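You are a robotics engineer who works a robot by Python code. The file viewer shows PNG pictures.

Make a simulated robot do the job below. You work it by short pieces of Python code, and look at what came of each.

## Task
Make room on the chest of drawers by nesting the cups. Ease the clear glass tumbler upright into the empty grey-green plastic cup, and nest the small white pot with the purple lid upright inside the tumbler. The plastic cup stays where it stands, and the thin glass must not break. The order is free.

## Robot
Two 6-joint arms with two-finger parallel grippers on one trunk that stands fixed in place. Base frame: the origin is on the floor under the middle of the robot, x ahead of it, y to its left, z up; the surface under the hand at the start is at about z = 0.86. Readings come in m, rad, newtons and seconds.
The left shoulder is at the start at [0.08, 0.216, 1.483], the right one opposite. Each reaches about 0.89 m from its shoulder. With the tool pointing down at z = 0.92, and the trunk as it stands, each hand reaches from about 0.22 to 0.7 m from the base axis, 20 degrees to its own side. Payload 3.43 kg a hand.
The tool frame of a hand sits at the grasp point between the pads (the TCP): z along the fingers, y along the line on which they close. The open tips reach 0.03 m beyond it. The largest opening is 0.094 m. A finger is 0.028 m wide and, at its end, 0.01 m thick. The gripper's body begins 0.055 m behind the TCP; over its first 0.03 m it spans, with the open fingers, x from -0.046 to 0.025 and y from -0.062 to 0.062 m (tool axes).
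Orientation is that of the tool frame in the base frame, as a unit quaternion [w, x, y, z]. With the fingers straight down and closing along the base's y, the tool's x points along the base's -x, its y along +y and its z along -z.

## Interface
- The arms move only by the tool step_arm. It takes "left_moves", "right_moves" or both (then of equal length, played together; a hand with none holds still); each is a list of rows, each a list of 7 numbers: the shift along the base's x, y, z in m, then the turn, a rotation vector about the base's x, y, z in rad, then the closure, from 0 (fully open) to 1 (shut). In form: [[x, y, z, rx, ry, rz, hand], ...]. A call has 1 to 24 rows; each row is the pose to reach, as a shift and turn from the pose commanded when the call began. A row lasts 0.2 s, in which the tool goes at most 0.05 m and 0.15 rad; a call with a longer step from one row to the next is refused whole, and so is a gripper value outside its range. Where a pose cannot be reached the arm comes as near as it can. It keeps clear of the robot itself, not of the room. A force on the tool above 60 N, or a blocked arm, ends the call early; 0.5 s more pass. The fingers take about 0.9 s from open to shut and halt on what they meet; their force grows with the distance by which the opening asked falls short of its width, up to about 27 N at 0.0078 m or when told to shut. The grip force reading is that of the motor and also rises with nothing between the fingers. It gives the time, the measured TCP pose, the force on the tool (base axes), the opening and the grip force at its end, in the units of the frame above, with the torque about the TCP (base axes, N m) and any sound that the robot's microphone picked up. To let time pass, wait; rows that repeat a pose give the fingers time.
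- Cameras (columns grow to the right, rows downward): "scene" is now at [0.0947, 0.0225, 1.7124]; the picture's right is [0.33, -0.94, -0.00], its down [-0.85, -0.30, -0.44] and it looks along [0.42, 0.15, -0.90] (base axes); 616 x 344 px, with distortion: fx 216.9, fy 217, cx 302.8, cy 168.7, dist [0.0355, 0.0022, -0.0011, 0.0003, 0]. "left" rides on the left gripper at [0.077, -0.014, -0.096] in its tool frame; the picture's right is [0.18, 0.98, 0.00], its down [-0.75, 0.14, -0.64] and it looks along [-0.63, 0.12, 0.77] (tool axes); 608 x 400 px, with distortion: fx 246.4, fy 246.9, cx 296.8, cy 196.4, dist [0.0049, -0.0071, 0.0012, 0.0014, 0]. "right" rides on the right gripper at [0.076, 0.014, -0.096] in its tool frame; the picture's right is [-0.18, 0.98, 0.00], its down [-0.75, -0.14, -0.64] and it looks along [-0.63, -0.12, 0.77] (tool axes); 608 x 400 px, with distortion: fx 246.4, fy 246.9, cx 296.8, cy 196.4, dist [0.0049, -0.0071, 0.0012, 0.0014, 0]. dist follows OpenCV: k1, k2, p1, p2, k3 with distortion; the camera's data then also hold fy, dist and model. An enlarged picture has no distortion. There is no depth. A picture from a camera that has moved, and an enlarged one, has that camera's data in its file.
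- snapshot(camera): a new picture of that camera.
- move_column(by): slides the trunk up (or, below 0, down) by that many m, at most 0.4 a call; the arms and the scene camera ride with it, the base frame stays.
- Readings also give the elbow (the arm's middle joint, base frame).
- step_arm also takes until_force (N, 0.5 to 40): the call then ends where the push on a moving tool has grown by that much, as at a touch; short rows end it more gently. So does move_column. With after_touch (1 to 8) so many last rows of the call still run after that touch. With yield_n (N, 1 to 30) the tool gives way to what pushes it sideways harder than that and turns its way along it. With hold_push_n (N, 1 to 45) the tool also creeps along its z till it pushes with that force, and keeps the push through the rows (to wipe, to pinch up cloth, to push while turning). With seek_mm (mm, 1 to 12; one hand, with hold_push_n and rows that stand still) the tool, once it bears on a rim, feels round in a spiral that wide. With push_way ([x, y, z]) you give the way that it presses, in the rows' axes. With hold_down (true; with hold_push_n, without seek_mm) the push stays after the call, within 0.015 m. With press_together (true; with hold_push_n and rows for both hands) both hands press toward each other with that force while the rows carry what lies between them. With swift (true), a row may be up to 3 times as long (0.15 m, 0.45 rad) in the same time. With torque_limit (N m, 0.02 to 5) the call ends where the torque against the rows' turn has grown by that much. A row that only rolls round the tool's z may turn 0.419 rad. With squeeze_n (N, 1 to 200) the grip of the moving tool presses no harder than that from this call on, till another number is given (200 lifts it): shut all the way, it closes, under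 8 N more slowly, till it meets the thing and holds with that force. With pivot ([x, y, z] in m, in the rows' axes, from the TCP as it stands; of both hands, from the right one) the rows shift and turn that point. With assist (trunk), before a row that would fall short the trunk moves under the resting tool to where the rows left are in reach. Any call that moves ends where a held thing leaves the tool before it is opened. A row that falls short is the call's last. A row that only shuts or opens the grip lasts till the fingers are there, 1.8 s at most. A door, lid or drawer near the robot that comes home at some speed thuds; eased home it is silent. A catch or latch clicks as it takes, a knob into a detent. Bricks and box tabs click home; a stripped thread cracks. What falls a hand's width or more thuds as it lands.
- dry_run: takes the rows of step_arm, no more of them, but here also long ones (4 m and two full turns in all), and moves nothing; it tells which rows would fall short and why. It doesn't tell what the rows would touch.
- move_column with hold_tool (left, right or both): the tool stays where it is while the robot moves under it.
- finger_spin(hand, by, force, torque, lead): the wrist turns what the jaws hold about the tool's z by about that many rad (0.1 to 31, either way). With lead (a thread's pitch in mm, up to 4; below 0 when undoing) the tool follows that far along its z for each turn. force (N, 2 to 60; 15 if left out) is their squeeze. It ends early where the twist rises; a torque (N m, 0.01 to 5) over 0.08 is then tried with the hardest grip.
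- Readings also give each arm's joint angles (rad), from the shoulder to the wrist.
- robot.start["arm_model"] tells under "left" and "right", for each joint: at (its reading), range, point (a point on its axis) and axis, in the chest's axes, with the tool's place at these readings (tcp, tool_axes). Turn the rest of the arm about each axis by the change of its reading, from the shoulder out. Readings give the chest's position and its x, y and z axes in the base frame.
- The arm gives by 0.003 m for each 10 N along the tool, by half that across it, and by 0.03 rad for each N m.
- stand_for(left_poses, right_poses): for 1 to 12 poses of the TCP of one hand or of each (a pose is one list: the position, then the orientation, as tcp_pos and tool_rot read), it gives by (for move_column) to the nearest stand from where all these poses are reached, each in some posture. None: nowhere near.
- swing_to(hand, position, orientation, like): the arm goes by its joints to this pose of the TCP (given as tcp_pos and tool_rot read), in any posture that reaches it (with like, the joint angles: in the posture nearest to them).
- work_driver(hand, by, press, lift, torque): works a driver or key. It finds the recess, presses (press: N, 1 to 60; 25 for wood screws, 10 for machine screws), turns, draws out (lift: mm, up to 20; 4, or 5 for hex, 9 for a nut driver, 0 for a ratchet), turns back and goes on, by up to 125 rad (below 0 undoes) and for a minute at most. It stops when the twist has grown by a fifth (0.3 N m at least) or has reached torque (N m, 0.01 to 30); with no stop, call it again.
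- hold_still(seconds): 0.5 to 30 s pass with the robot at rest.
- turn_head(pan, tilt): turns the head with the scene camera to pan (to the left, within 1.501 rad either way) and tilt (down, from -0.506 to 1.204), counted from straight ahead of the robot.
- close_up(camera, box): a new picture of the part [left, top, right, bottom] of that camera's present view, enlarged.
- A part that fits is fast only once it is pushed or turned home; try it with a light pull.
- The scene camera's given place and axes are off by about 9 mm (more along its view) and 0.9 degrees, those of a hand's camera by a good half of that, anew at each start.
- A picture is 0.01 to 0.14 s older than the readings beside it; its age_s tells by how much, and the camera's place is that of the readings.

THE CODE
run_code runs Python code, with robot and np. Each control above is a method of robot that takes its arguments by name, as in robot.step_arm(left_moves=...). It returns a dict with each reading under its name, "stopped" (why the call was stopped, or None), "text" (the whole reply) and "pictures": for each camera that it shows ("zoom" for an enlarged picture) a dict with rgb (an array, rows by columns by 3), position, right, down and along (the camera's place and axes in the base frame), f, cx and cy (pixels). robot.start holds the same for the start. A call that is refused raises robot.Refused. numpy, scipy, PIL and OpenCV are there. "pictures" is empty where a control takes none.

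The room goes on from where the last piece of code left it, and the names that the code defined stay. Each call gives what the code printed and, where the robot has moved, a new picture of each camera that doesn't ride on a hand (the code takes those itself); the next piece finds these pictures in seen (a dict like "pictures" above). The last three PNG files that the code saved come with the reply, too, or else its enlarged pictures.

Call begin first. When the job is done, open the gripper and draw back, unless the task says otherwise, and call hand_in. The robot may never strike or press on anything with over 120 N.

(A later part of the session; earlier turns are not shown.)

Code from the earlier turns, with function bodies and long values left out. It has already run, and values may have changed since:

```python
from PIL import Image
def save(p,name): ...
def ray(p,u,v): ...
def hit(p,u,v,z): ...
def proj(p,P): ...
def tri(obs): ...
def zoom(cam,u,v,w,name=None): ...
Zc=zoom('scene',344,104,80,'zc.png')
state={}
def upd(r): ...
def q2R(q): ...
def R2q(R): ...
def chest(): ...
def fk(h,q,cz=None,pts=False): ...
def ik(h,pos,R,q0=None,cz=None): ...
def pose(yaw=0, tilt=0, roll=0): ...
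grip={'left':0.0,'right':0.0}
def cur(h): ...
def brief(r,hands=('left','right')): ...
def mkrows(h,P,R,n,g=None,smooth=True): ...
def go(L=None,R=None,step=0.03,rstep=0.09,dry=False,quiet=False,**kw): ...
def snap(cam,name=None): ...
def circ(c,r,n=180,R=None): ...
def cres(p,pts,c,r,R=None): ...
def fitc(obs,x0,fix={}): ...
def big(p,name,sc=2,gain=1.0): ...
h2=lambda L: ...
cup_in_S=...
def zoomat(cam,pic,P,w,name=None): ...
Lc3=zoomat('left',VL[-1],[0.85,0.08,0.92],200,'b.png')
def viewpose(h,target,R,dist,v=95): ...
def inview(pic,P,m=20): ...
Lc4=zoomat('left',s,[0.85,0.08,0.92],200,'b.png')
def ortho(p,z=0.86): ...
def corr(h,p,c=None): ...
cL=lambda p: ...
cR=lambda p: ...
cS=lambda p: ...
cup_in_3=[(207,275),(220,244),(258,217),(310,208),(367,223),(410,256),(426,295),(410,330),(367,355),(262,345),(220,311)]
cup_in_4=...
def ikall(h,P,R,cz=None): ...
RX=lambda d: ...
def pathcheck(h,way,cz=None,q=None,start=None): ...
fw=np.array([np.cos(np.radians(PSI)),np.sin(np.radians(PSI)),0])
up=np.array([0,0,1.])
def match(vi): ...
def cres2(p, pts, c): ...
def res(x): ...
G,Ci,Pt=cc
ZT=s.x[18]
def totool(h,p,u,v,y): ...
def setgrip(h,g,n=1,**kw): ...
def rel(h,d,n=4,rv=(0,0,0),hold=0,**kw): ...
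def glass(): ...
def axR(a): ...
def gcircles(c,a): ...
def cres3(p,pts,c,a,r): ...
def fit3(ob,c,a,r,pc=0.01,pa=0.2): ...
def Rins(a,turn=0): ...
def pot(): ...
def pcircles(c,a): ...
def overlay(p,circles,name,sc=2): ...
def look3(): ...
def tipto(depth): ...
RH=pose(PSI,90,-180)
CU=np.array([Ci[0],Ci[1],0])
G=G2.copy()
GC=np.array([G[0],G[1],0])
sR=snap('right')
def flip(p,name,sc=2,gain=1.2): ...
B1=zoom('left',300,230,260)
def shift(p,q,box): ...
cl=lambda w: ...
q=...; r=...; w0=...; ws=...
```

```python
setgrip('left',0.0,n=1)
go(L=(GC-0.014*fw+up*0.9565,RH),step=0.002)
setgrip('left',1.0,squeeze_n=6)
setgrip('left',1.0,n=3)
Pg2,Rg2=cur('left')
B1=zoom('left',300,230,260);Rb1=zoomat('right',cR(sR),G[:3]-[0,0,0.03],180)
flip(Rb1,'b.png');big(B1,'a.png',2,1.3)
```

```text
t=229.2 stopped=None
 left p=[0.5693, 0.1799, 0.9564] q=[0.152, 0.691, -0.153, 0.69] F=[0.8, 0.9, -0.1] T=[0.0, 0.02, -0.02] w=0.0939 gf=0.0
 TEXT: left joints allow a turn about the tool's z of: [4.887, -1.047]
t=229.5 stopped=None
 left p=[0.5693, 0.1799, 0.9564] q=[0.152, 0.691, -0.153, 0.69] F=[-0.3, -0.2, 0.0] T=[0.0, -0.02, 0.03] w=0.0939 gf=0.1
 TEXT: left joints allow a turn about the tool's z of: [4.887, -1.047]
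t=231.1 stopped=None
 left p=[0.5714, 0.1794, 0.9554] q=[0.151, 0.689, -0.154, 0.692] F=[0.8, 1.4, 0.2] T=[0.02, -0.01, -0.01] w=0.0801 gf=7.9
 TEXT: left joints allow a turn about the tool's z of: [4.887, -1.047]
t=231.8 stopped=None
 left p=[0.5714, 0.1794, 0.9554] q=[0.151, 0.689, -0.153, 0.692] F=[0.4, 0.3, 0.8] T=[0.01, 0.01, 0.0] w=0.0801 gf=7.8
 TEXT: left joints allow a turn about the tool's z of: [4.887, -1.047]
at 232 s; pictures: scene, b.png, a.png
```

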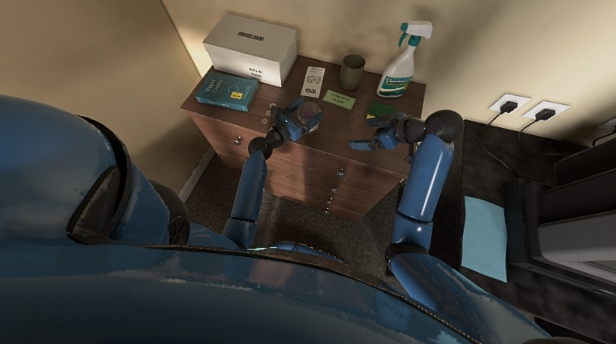

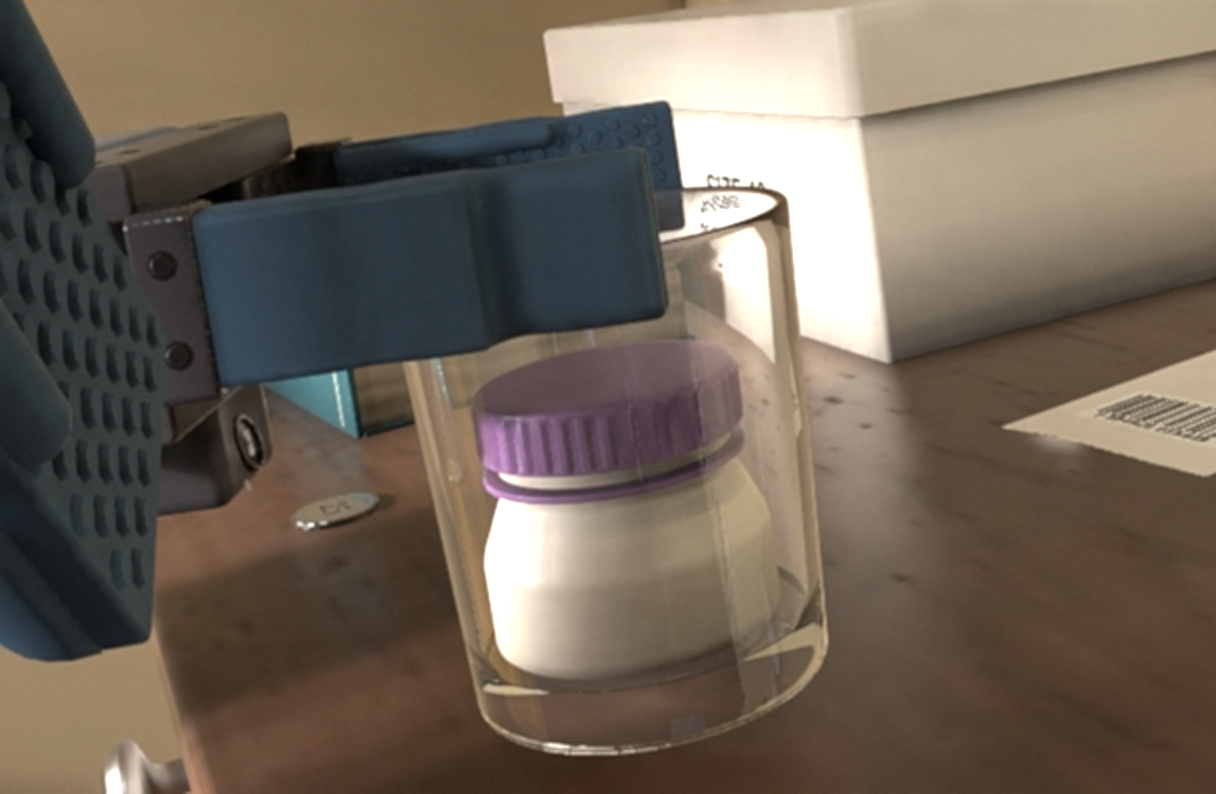

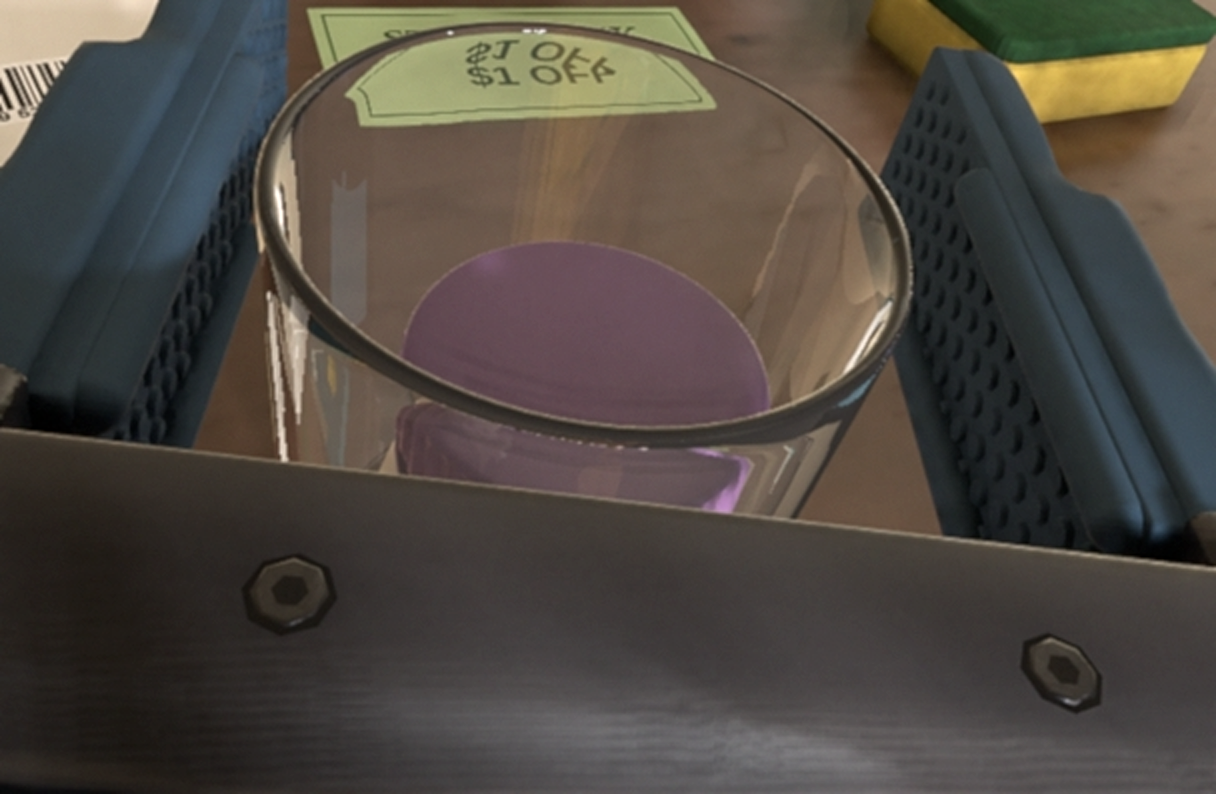

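```python
rel('left',[0,0,0.005],4)
rel('left',fw*0.02,4);rel('left',-fw*0.02,4)
upd(robot.hold_still(seconds=2))
q=zoom('left',300,230,260);print('slip',shift(B1,q,(220,130,400,230)))
Rb=zoomat('right',cR(sR),G[:3]-[0,0,0.03],180);flip(Rb,'b.png')
pathcheck('right',[([0.67,-0.06,1.005],pose(52,48,0))])
go(R=([0.67,-0.06,1.005],pose(52,48,0)),step=0.015,rstep=0.06)
upd(robot.hold_still(seconds=0.5))
sR=snap('right');Rc=zoomat('right',cR(sR),Ci[:3]-[0,0,0.03],160)
overlay(cR(Rc),[Ci,[*Ci[:3],0.0431],[Ci[0],Ci[1],ZT,0.0405]],'a.png')
```

```text
t=233.1 stopped=None
 left p=[0.5704, 0.1789, 0.9591] q=[0.152, 0.69, -0.154, 0.691] F=[0.1, 0.4, -3.0] T=[0.01, 0.02, 0.02] w=0.0801 gf=7.7
 TEXT: left joints allow a turn about the tool's z of: [4.887, -1.047]
t=234.9 stopped=None
 left p=[0.5879, 0.1705, 0.9606] q=[0.15, 0.69, -0.154, 0.691] F=[0.0, -0.3, -3.4] T=[-0.01, 0.02, 0.03] w=0.0801 gf=7.3
 TEXT: left joints allow a turn about the tool's z of: [4.887, -1.047]
t=236.1 stopped=None
 left p=[0.5698, 0.1792, 0.9607] q=[0.151, 0.69, -0.153, 0.691] F=[0.5, -0.1, -2.9] T=[0.04, 0.01, -0.02] w=0.0801 gf=8.0
 TEXT: left joints allow a turn about the tool's z of: [4.887, -1.047]
slip [-0.24  0.19  0.96]
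[ 0.67  -0.06   1.005] q [-0.07  0.52  0.    1.63  0.58 -1.52 -0.67] maxstep 0.03 err 0.0000 elbow [ 0.29 -0.2   1.  ] wrist [ 0.58 -0.18  1.14]
t=240.7 stopped=None
 right p=[0.6709, -0.0602, 1.0051] q=[0.363, -0.403, 0.821, 0.178] F=[0.0, -0.1, -0.1] T=[-0.04, 0.0, -0.01] w=0.0935 gf=0.1
 TEXT: right joints allow a turn about the tool's z of: [3.665, -2.269]
at 241 s; pictures: scene, b.png, a.png
```

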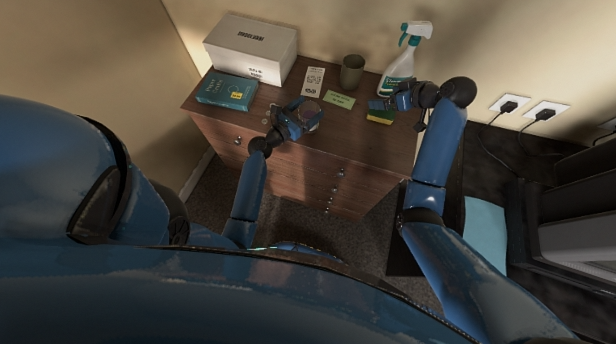

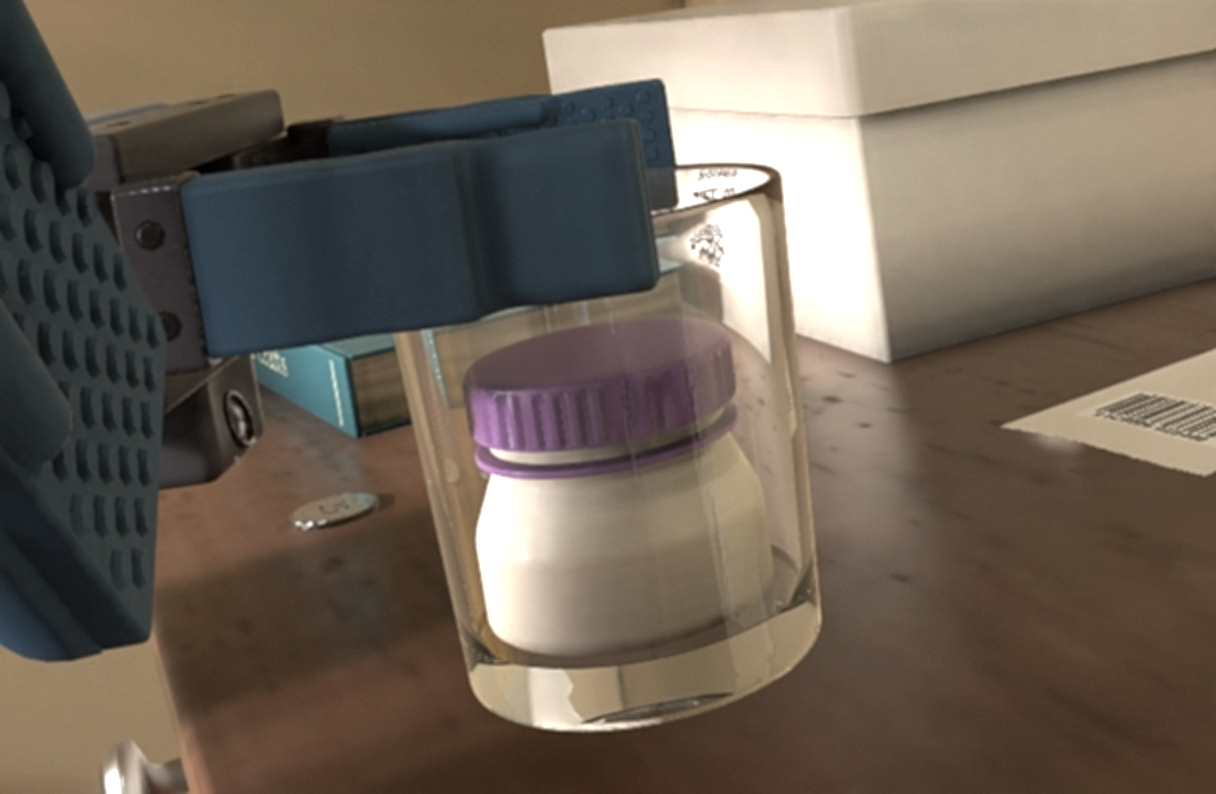

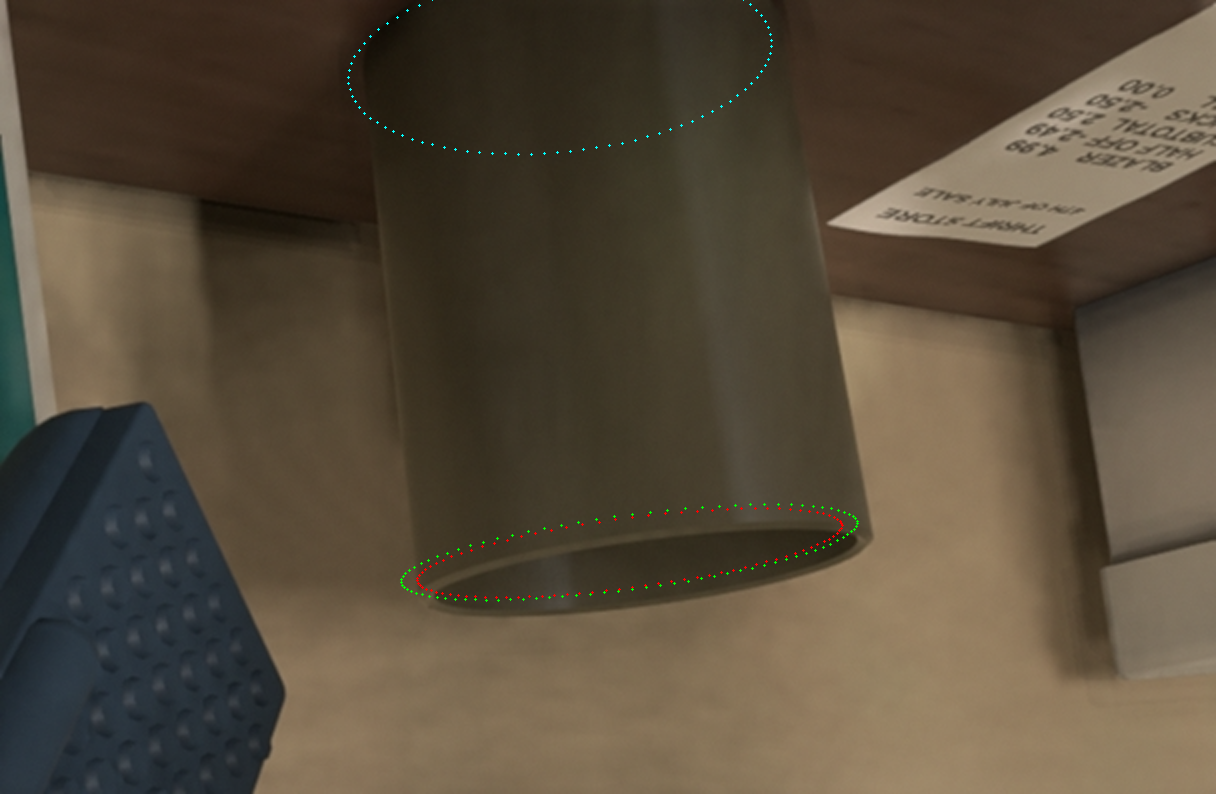

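```python
rimB1=h2([(254,200),(266,138),(310,80),(380,40),(460,23),(540,22),(630,35),(720,62),(810,110),(880,178),(914,268),(900,340),(850,400),(780,433),(680,447),(580,438),(480,414),(380,372),(300,308),(265,255)])
Gn,e=fitc([(cL(B1),rimB1)],G,{2:G[2]});print(Gn,e)
rim_t=Rg2.inv().apply(Gn[:3]-Pg2);print(rim_t);rim_t[1]=0;ax_t=Rg2.inv().apply(up);print(ax_t)
def tcpfor(cxy,zrim): return np.array([cxy[0],cxy[1],zrim])-RH.apply(rim_t)
go(L=(tcpfor(GC,0.966),RH),step=0.004,quiet=True)
go(L=(tcpfor(CU-0.105*fw,0.966),RH),dry=True)
go(L=(tcpfor(CU-0.105*fw,0.966),RH),step=0.008)
q=zoom('left',300,230,260);print('slip',shift(B1,q,(220,130,400,230)))
s=snap('left');Lc=zoomat('left',cL(s),Ci[:3]-[0,0,0.01],200)
overlay(cL(Lc),[Ci,[*Ci[:3],0.0431]],'a.png')
c,a=glass();overlay(cL(s),[Ci]+gcircles(c,a)[:1],'b.png')
```

```text
[0.5825 0.1728 0.9502 0.0409] 1.1508903025609611
[-0.0052  0.0014  0.0128]
[ 1.     -0.0037  0.0035]
every row is in reach
t=247.2 stopped=None
 left p=[0.7498, 0.1363, 0.9707] q=[0.154, 0.689, -0.151, 0.692] F=[0.0, -0.3, -2.3] T=[0.04, 0.05, 0.01] w=0.0801 gf=8.3
 TEXT: left joints allow a turn about the tool's z of: [4.887, -1.047]
slip [0.24 0.18 0.83]
at 247 s; pictures: scene, a.png, b.png
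```

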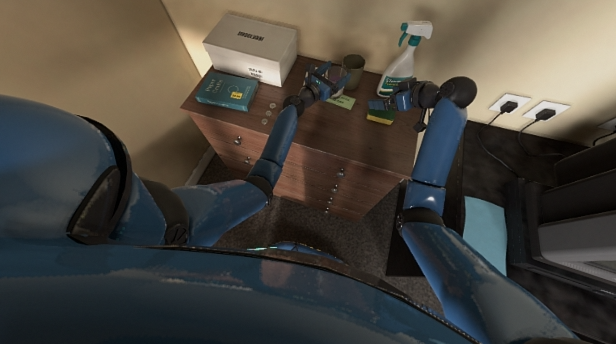

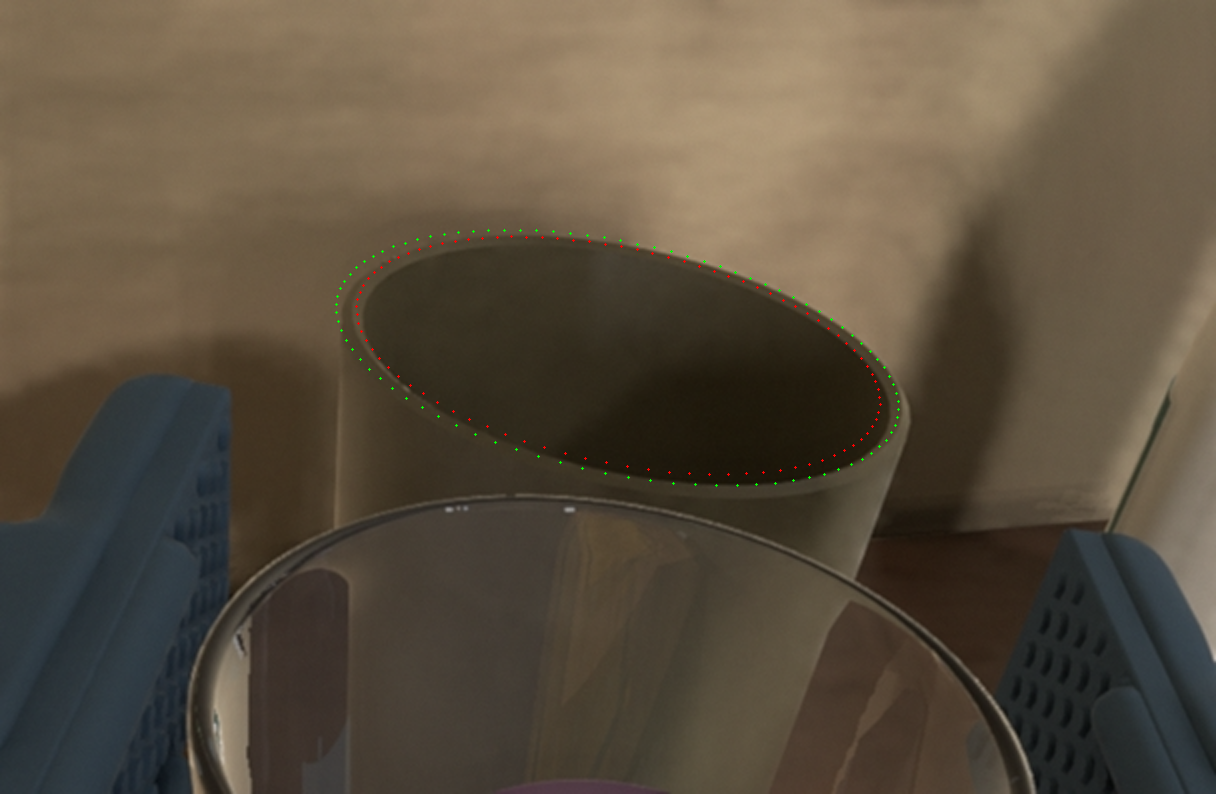

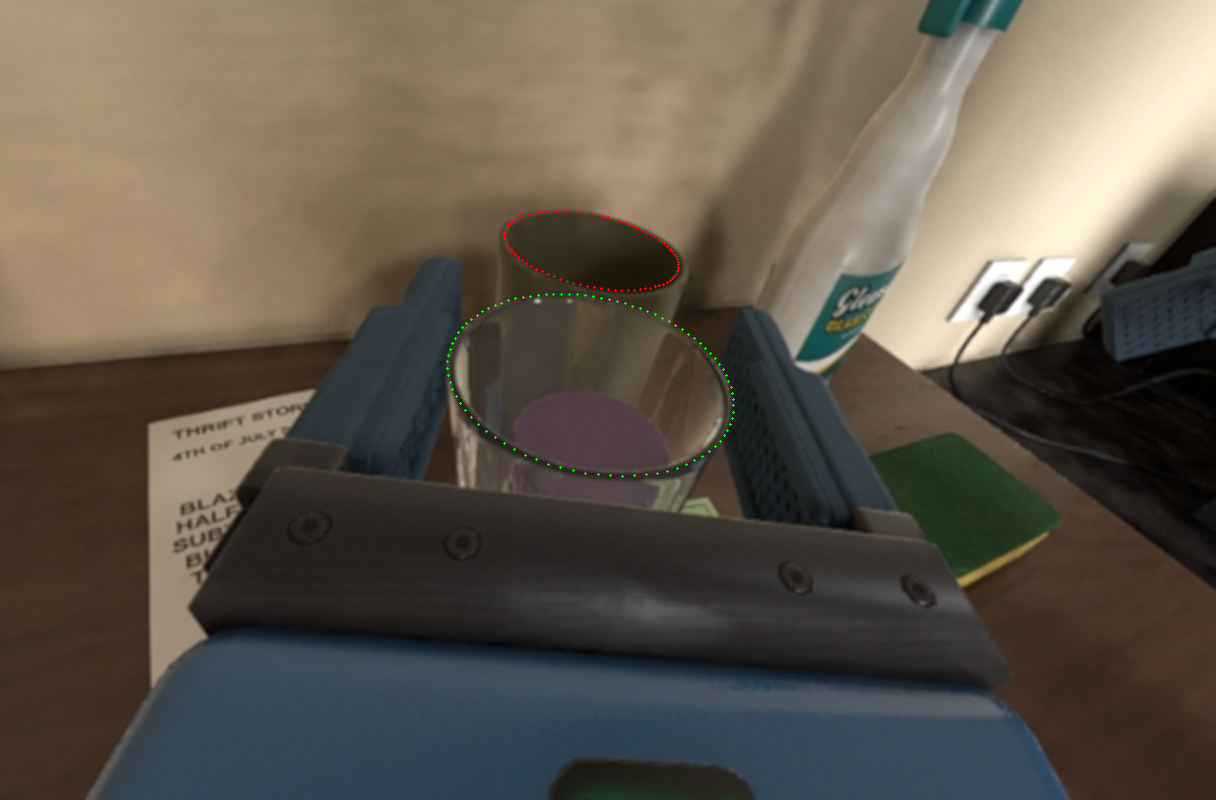

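```python
pathcheck('left',[(tcpfor(CU-0.105*fw,1.065),RH),(tcpfor(CU,1.065),RH),(tcpfor(CU,0.963),RH)])
go(L=(tcpfor(CU-0.105*fw,1.065),RH),step=0.007)
q=zoom('left',300,230,260);sh=shift(B1,q,(220,130,400,230));print('slip',sh)
if abs(sh[1])<3:
    go(L=(tcpfor(CU,1.065),RH),step=0.006)
    upd(robot.hold_still(seconds=1))
    def look2():
        c,a=glass();CC=[Ci]+gcircles(c,a)[:2]
        a_=zoomat('right',cR(sR),[Ci[0],Ci[1],0.5*(c[2]+0.93)],200)
        s=robot.snapshot(camera='scene')['pictures']['scene'];c_=zoomat('scene',cS(s),[Ci[0],Ci[1],0.5*(c[2]+0.93)],110)
        overlay(cR(a_),CC,'a.png');overlay(cS(c_),CC,'c.png');print(c,a)
        return a_,c_
    v=look2()
    q=zoom('left',300,230,260);print('slip',shift(B1,q,(220,130,400,230)))
```

```text
[0.749 0.136 1.07 ] q [ 0.02  0.41  0.    1.58  0.88 -0.6   2.36] maxstep 0.05 err 0.0000 elbow [0.26 0.22 0.98] wrist [0.56 0.22 1.07]
[0.844 0.092 1.07 ] q [-0.06  0.7   0.    1.08  1.08 -0.42  2.1 ] maxstep 0.05 err 0.0000 elbow [0.34 0.2  1.04] wrist [0.66 0.18 1.07]
[0.844 0.092 0.968] q [-0.06  0.73  0.    0.69  1.93 -0.4   1.19] maxstep 0.09 err 0.0000 elbow [0.35 0.2  1.05] wrist [0.66 0.18 0.97]
t=250.5 stopped=None
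 left p=[0.749, 0.1373, 1.0698] q=[0.154, 0.691, -0.154, 0.689] F=[0.2, -0.3, -2.5] T=[0.01, 0.05, -0.03] w=0.0801 gf=7.6
 TEXT: left joints allow a turn about the tool's z of: [5.411, -0.524]
slip [-0.26  0.27  0.75]
t=254.6 stopped=None
 left p=[0.8432, 0.0923, 1.0719] q=[0.155, 0.69, -0.155, 0.69] F=[0.7, 0.7, -1.9] T=[0.01, 0.05, 0.0] w=0.0801 gf=7.8
 TEXT: left joints allow a turn about the tool's z of: [5.061, -0.873]
[0.8547 0.0869 1.0664] [0.0075 0.0012 1.    ]
slip [0.38 0.16 0.71]
at 256 s; pictures: scene, a.png, c.png
```

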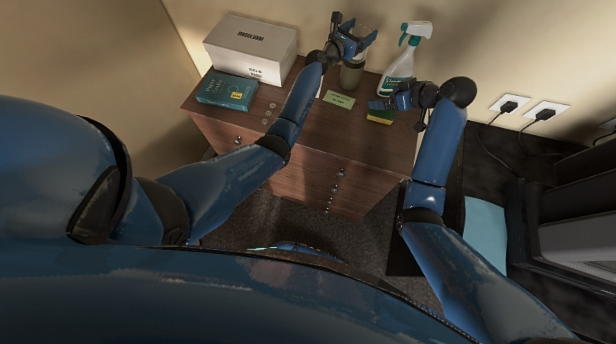

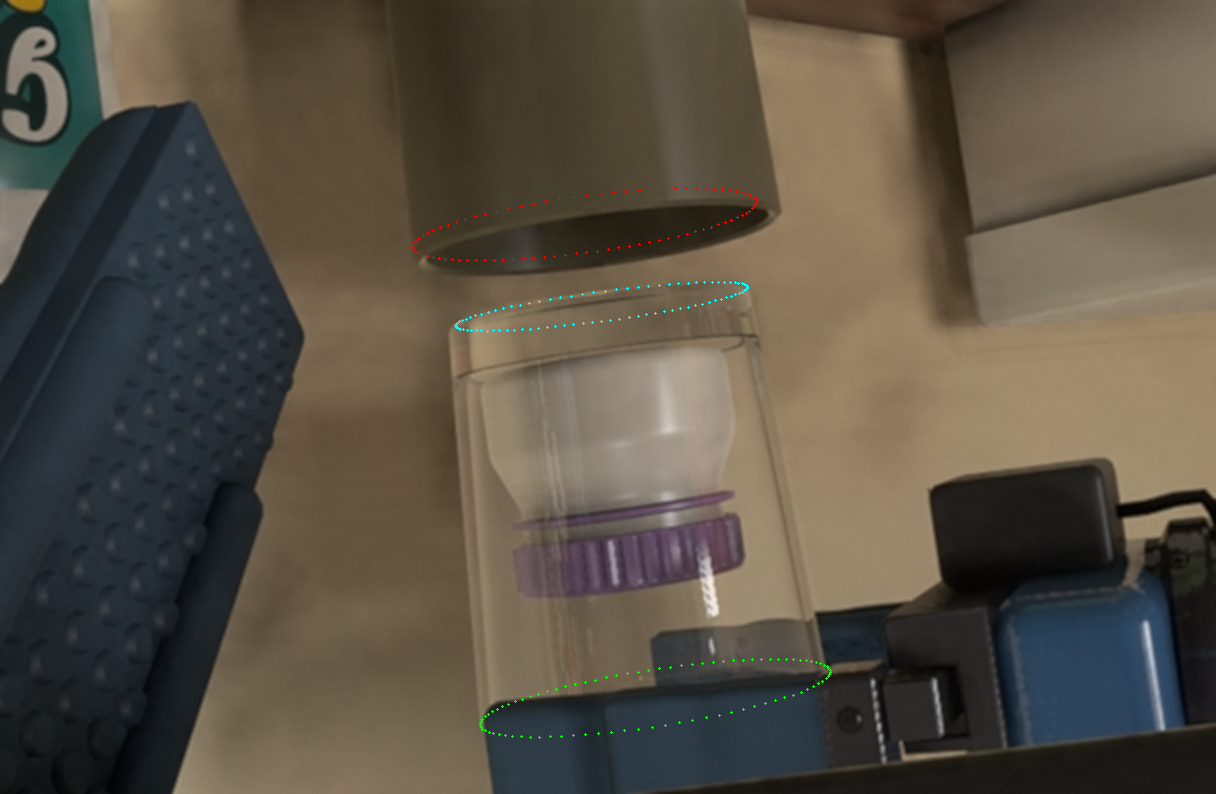

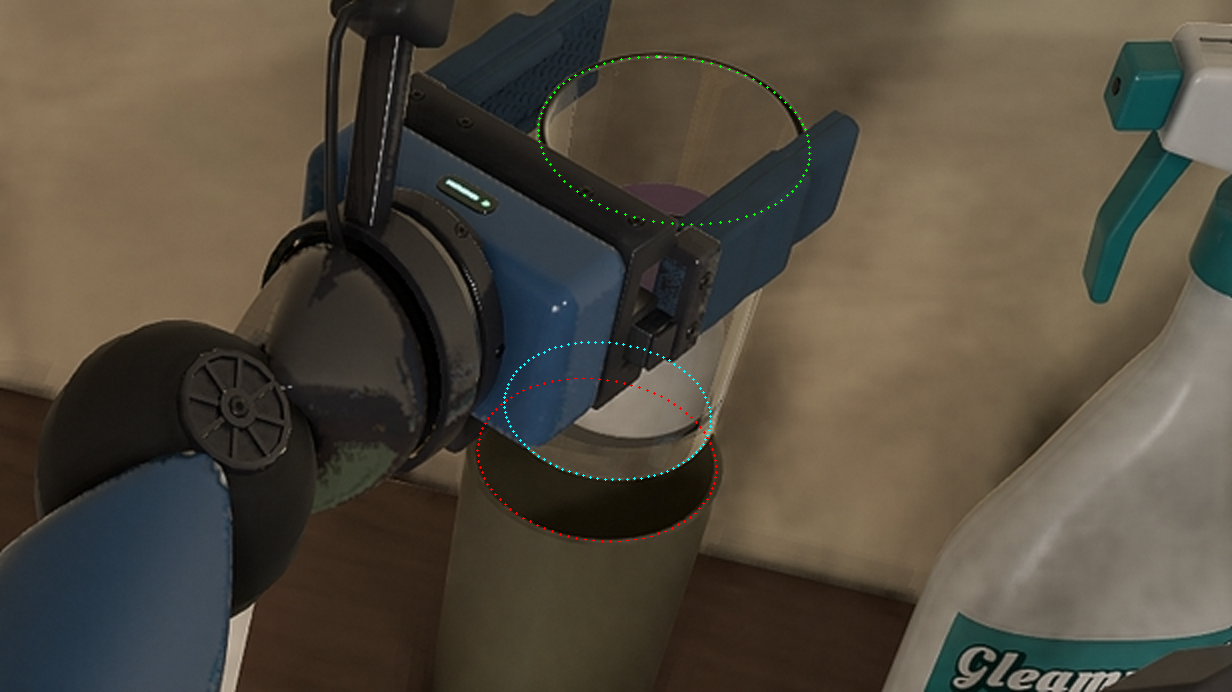

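```python
Rr=zoomat('right',cR(sR),[Ci[0],Ci[1],0.972],110)
s=robot.snapshot(camera='scene')['pictures']['scene'];Sr=zoomat('scene',cS(s),[Ci[0],Ci[1],0.965],56)
big(Rr,'a.png',2,1.7);big(Sr,'b.png',2,1.9)
```

```text
at 256 s; pictures: a.png, b.png
```

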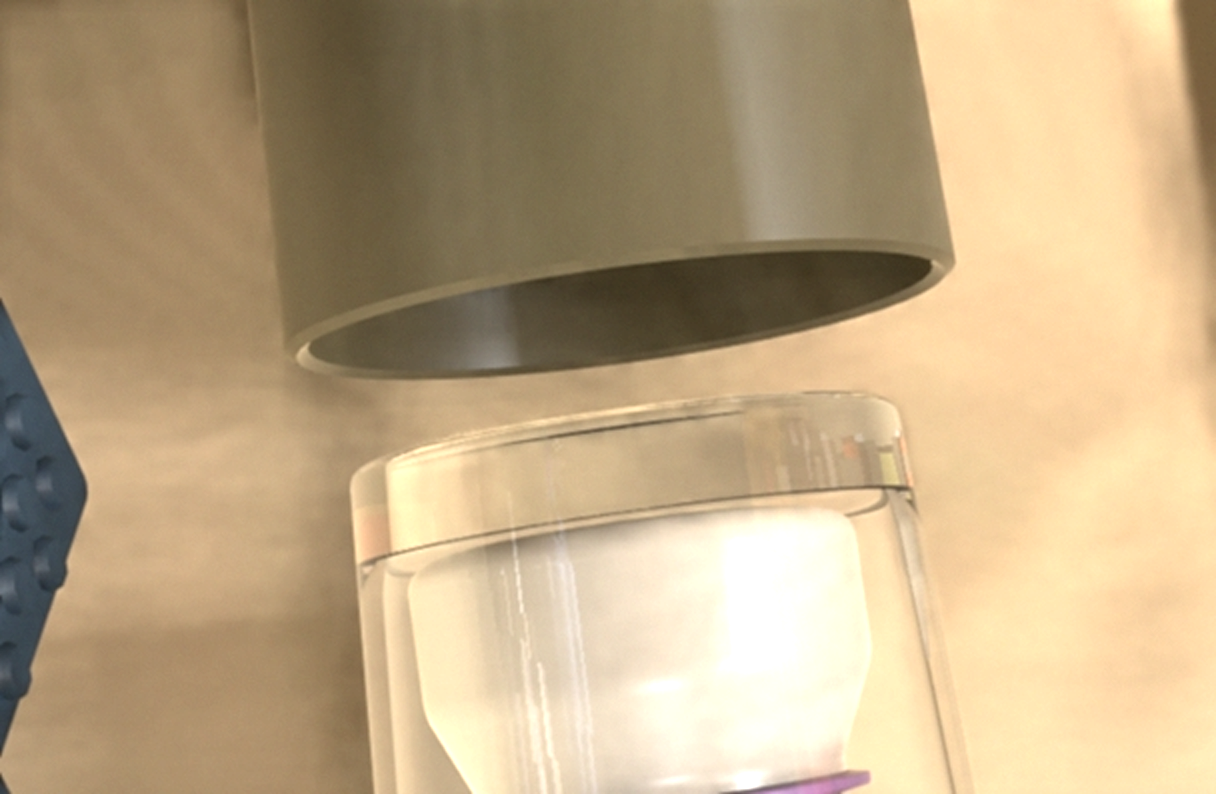

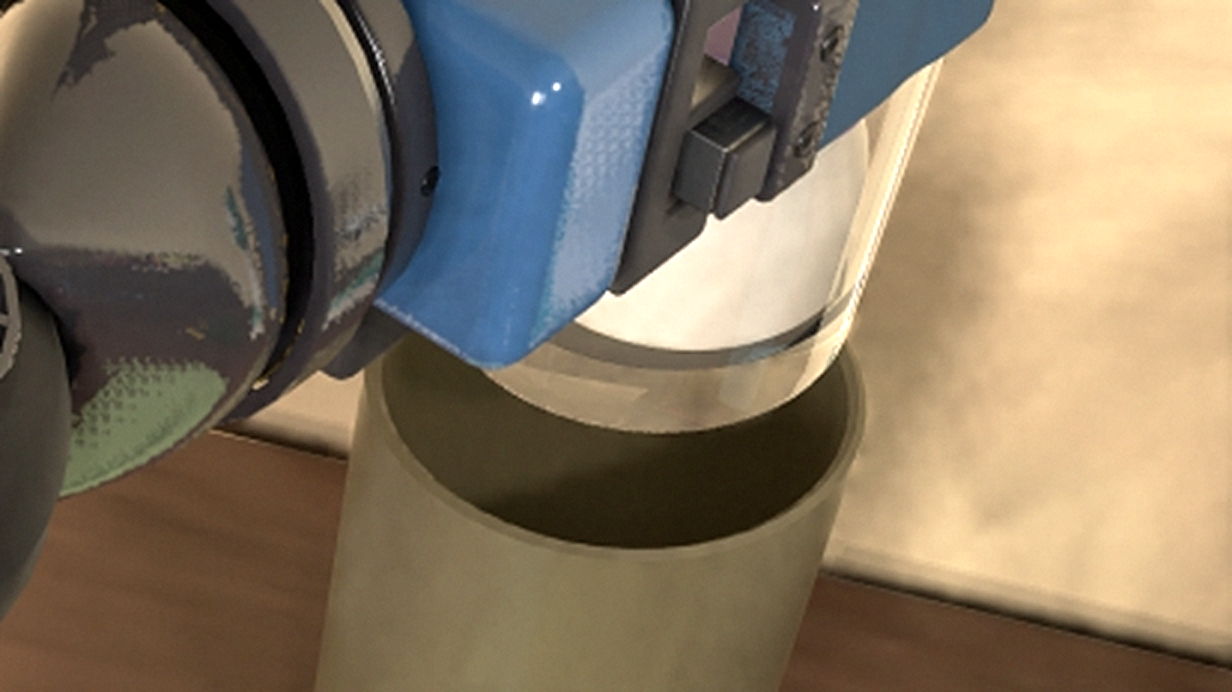

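```python
cupR=h2([(306,352),(335,330),(400,309),(500,286),(640,263),(780,251),(880,252),(933,265),(900,287),(820,316),(700,346),(560,367),(440,372),(350,368)])
cupS=h2([(384,372),(395,420),(430,470),(490,515),(560,540),(640,548),(720,539),(790,507),(835,455),(849,405)])
cc,e=fitc([(cR(Rr),cupR),(cS(Sr),cupS)],Ci);print('cup',cc,e)
cupL=h2([(363,318),(385,275),(450,250),(530,243),(640,254),(750,285),(840,335),(889,410),(865,455),(800,479),(720,483),(600,468),(480,430),(400,380)])
print('cup all',fitc([(cR(Rr),cupR),(cS(Sr),cupS),(cL(Lc),cupL),(cL(Lc3),cup_in_3),(cL(Lc4),cup_in_4),(cS(Zc),cup_in_S)],Ci))
# tumbler: floor line in side view, base edge in scene view
c,a=glass()
def edge_mid(p,u1,u2):
    o,w1=ray(p,*h2(u1));o,w2=ray(p,*h2(u2));w=w1+w2;return o,w/np.linalg.norm(w)
o,w=edge_mid(cR(Rr),(351,485),(901,415));n=np.cross(up,w);n/=np.linalg.norm(n)
print('side normal',n,'tumbler base offset from cup axis mm',1000*(o-cc[:3])@n)
baseS=h2([(490,378),(540,410),(600,428),(660,433),(730,424),(790,400),(830,365)])
gb,e=fitc([(cS(Sr),baseS)],[c[0],c[1],0.977,0.0345],{3:0.0345,2:0.9775});print('tumbler base scene',gb,e)
```

```text
cup [0.8509 0.0864 0.9613 0.0398] 1.5993774782186605
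cup all (array([0.8512, 0.0869, 0.9603, 0.0398]), np.float64(3.71778266831174))
side normal [-0.6617  0.7498  0.    ] tumbler base offset from cup axis mm -2.210409989834334
tumbler base scene [0.8527 0.0866 0.9775 0.0345] 0.6317083284743835
at 256 s; pictures: none, as the robot has not moved
```

```python
rel('left',[-0.003,-0.0002,-0.008],4)
rel('left',[0,0,-0.029],12,until_force=2.5)
def look2():
    a_=zoomat('right',cR(sR),[Ci[0],Ci[1],0.965],130);c_=zoomat('scene',cS(s),[Ci[0],Ci[1],0.965],70)
    big(a_,'a.png',2,1.6);big(c_,'b.png',2,1.8)
    q=zoom('left',300,230,260);print('slip',shift(B1,q,(220,130,400,230)))
    return a_,c_,q
v=look2()
```

```text
t=256.8 stopped=None
 left p=[0.8399, 0.0909, 1.0623] q=[0.155, 0.692, -0.155, 0.688] F=[-0.4, -0.7, -2.0] T=[0.03, 0.07, -0.01] w=0.0801 gf=7.5
 TEXT: left joints allow a turn about the tool's z of: [5.061, -0.873]
t=259.6 stopped=None
 left p=[0.8409, 0.0926, 1.0345] q=[0.155, 0.69, -0.155, 0.689] F=[-0.6, -0.5, -3.3] T=[0.01, 0.01, 0.04] w=0.0801 gf=7.9
 TEXT: left joints allow a turn about the tool's z of: [4.887, -1.047]
slip [0.22 0.17 0.67]
at 260 s; pictures: scene, a.png, b.png
```

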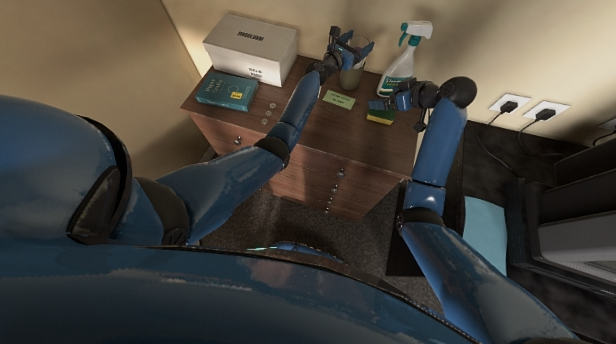

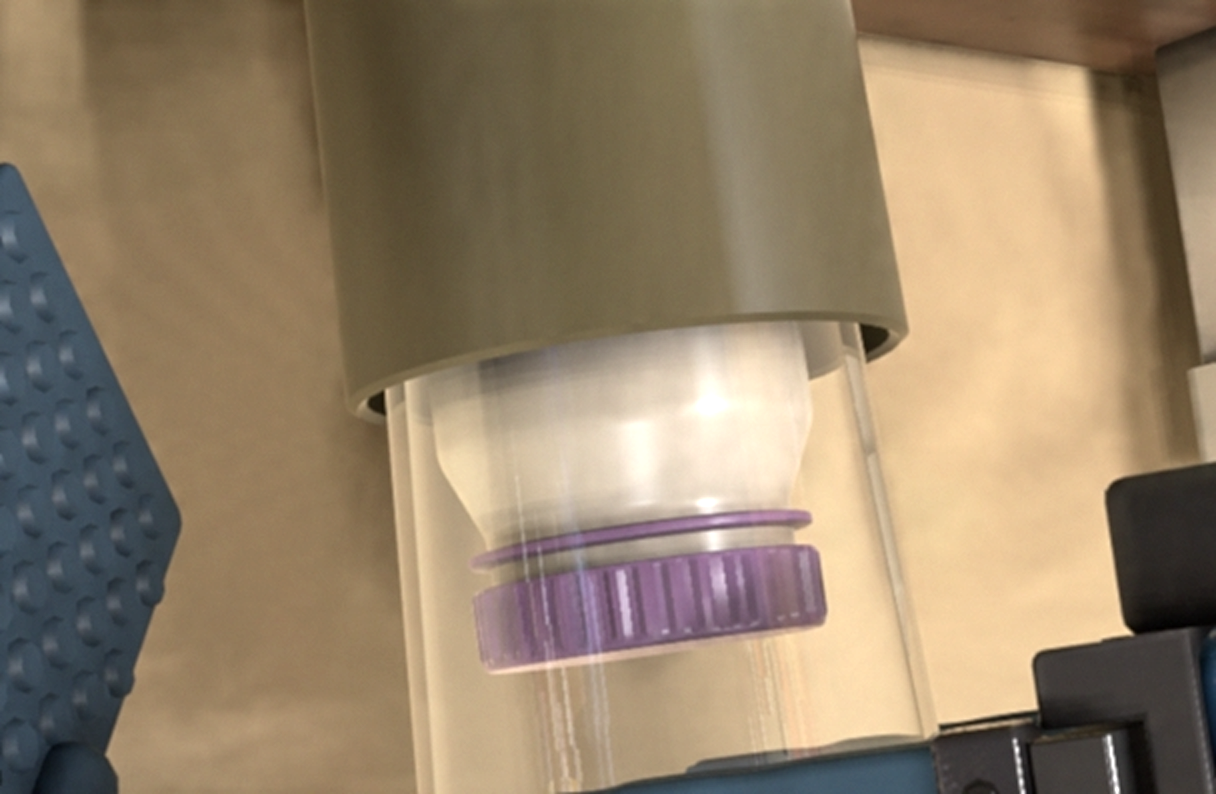

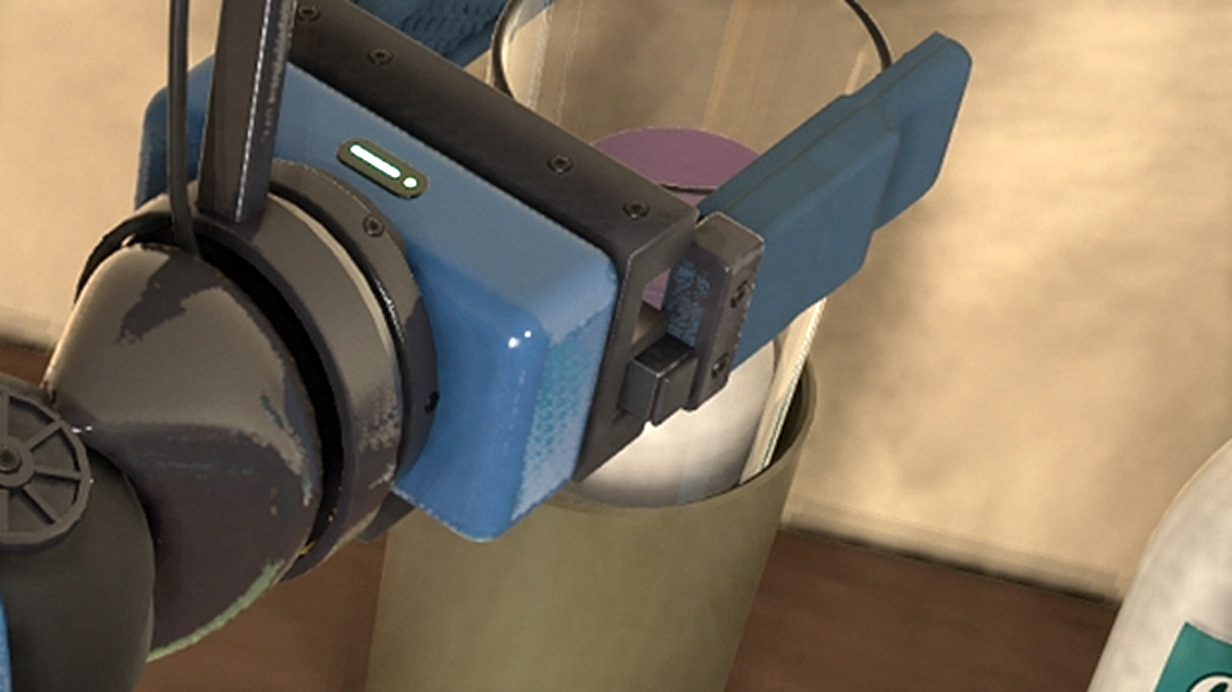

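```python
rel('left',[0,0,-0.045],20,until_force=2.5)
upd(robot.hold_still(seconds=1));print(state['left_contact_force'],state.get('left_mean force'))
v=look2();big(v[2],'c.png',2,1.5)
```

```text
t=264.0 stopped=None
 left p=[0.8416, 0.092, 0.9905] q=[0.155, 0.69, -0.155, 0.69] F=[-0.7, -0.3, -3.0] T=[0.04, 0.03, 0.02] w=0.0801 gf=7.6
 TEXT: left joints allow a turn about the tool's z of: [4.538, -1.396]
[-0.4, 0.6, -3.5] [0.16, -0.07, -2.92]
slip [-0.06  0.29  0.51]
at 265 s; pictures: scene, a.png, b.png, c.png
```

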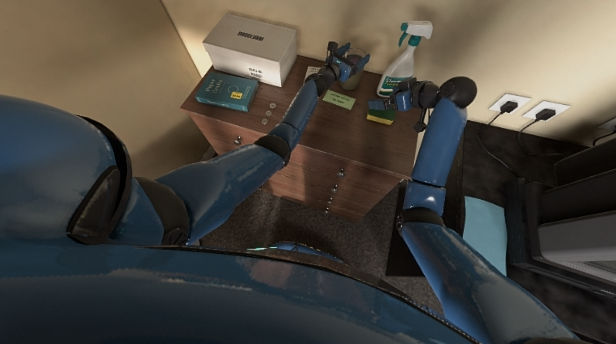

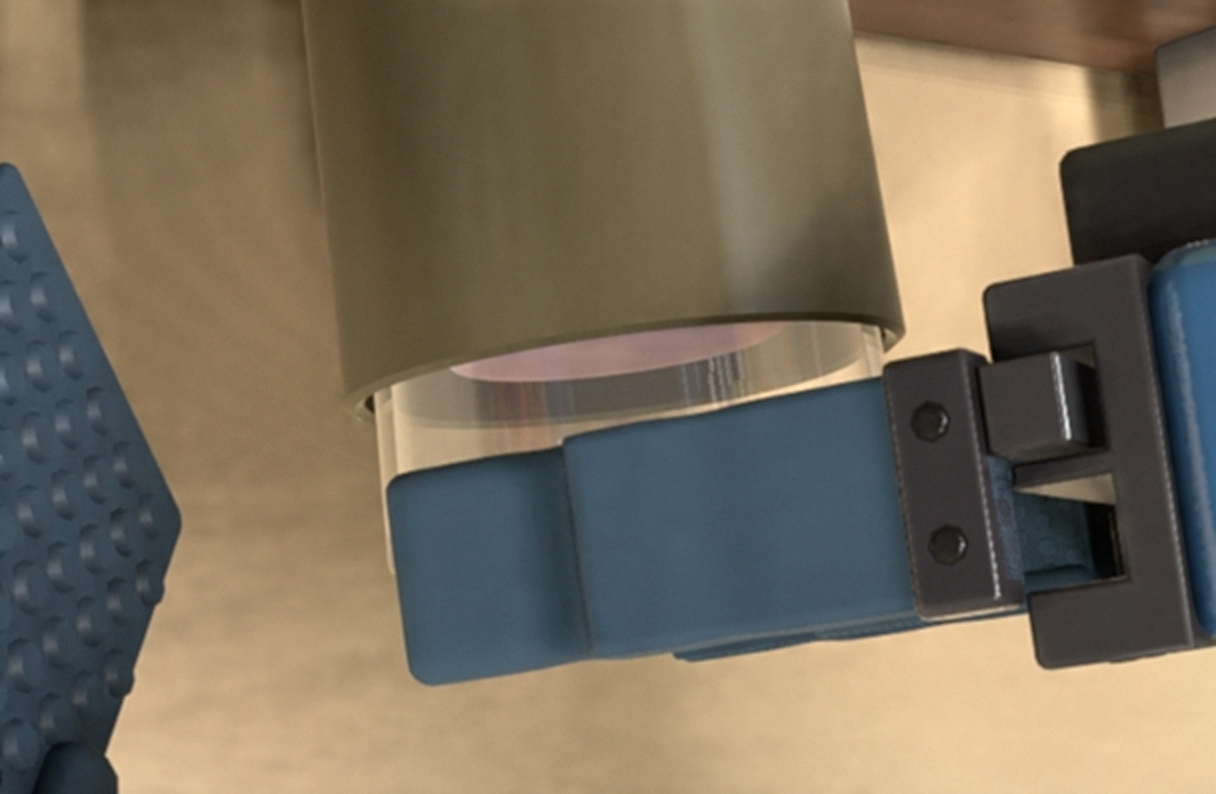

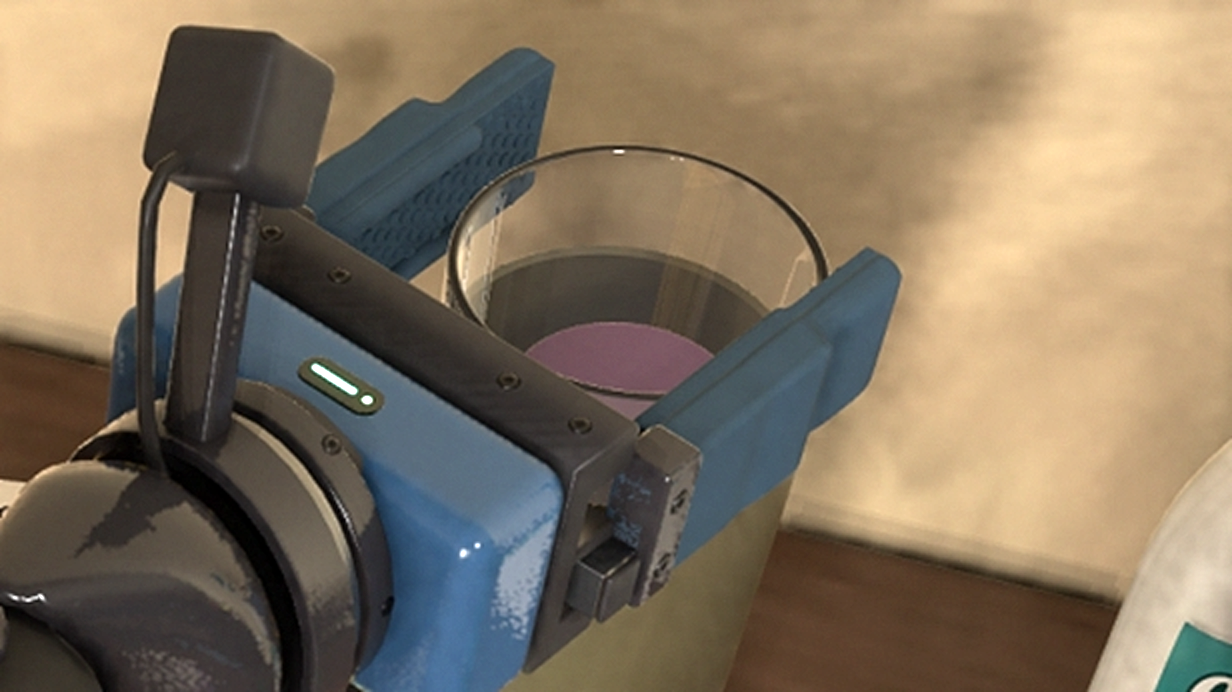

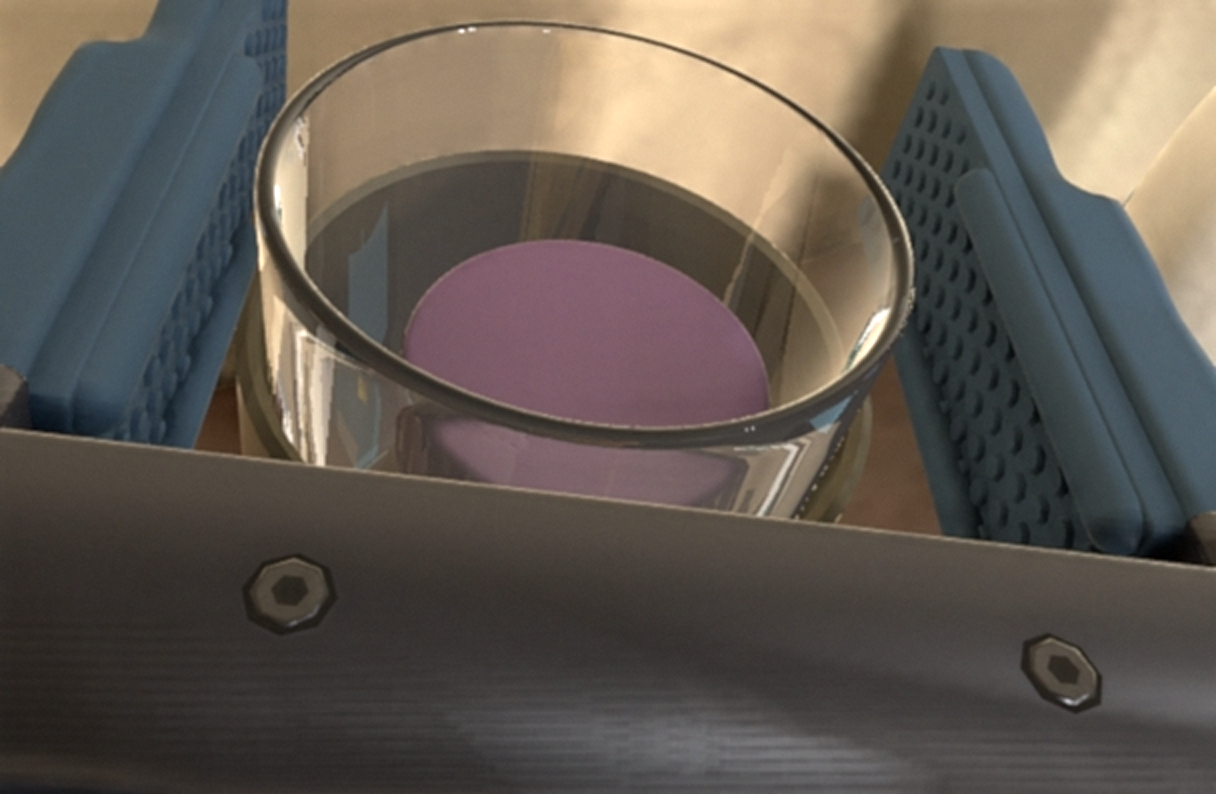

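```python
rel('left',[0,0,-0.019],24,until_force=2)
upd(robot.hold_still(seconds=1));print(state['left_tcp_pos'],state['left_contact_force'],state.get('left_mean force'))
v=look2();big(v[2],'c.png',2,1.5)
```

```text
t=268.4 stopped=stopped in row 14 (left hand): the force on the tool changed by as much as was asked; the commanded pose now lies on the row's line, as far along as the tool got
 left p=[0.8398, 0.0916, 0.9802] q=[0.154, 0.691, -0.154, 0.69] F=[0.3, 0.5, -2.3] T=[0.02, -0.02, 0.03] w=0.0801 gf=7.8
 TEXT: left joints allow a turn about the tool's z of: [4.363, -1.571] | stopped in row 14 (left hand): the force on the tool changed by as much as was asked; the commanded pose now lies on the row's line, as far along as the tool got
[0.8398, 0.0916, 0.9802] [0.7, 0.6, -2.9] [0.33, 0.49, -2.21]
slip [0.21 0.3  0.48]
at 269 s; pictures: scene, a.png, b.png, c.png
```

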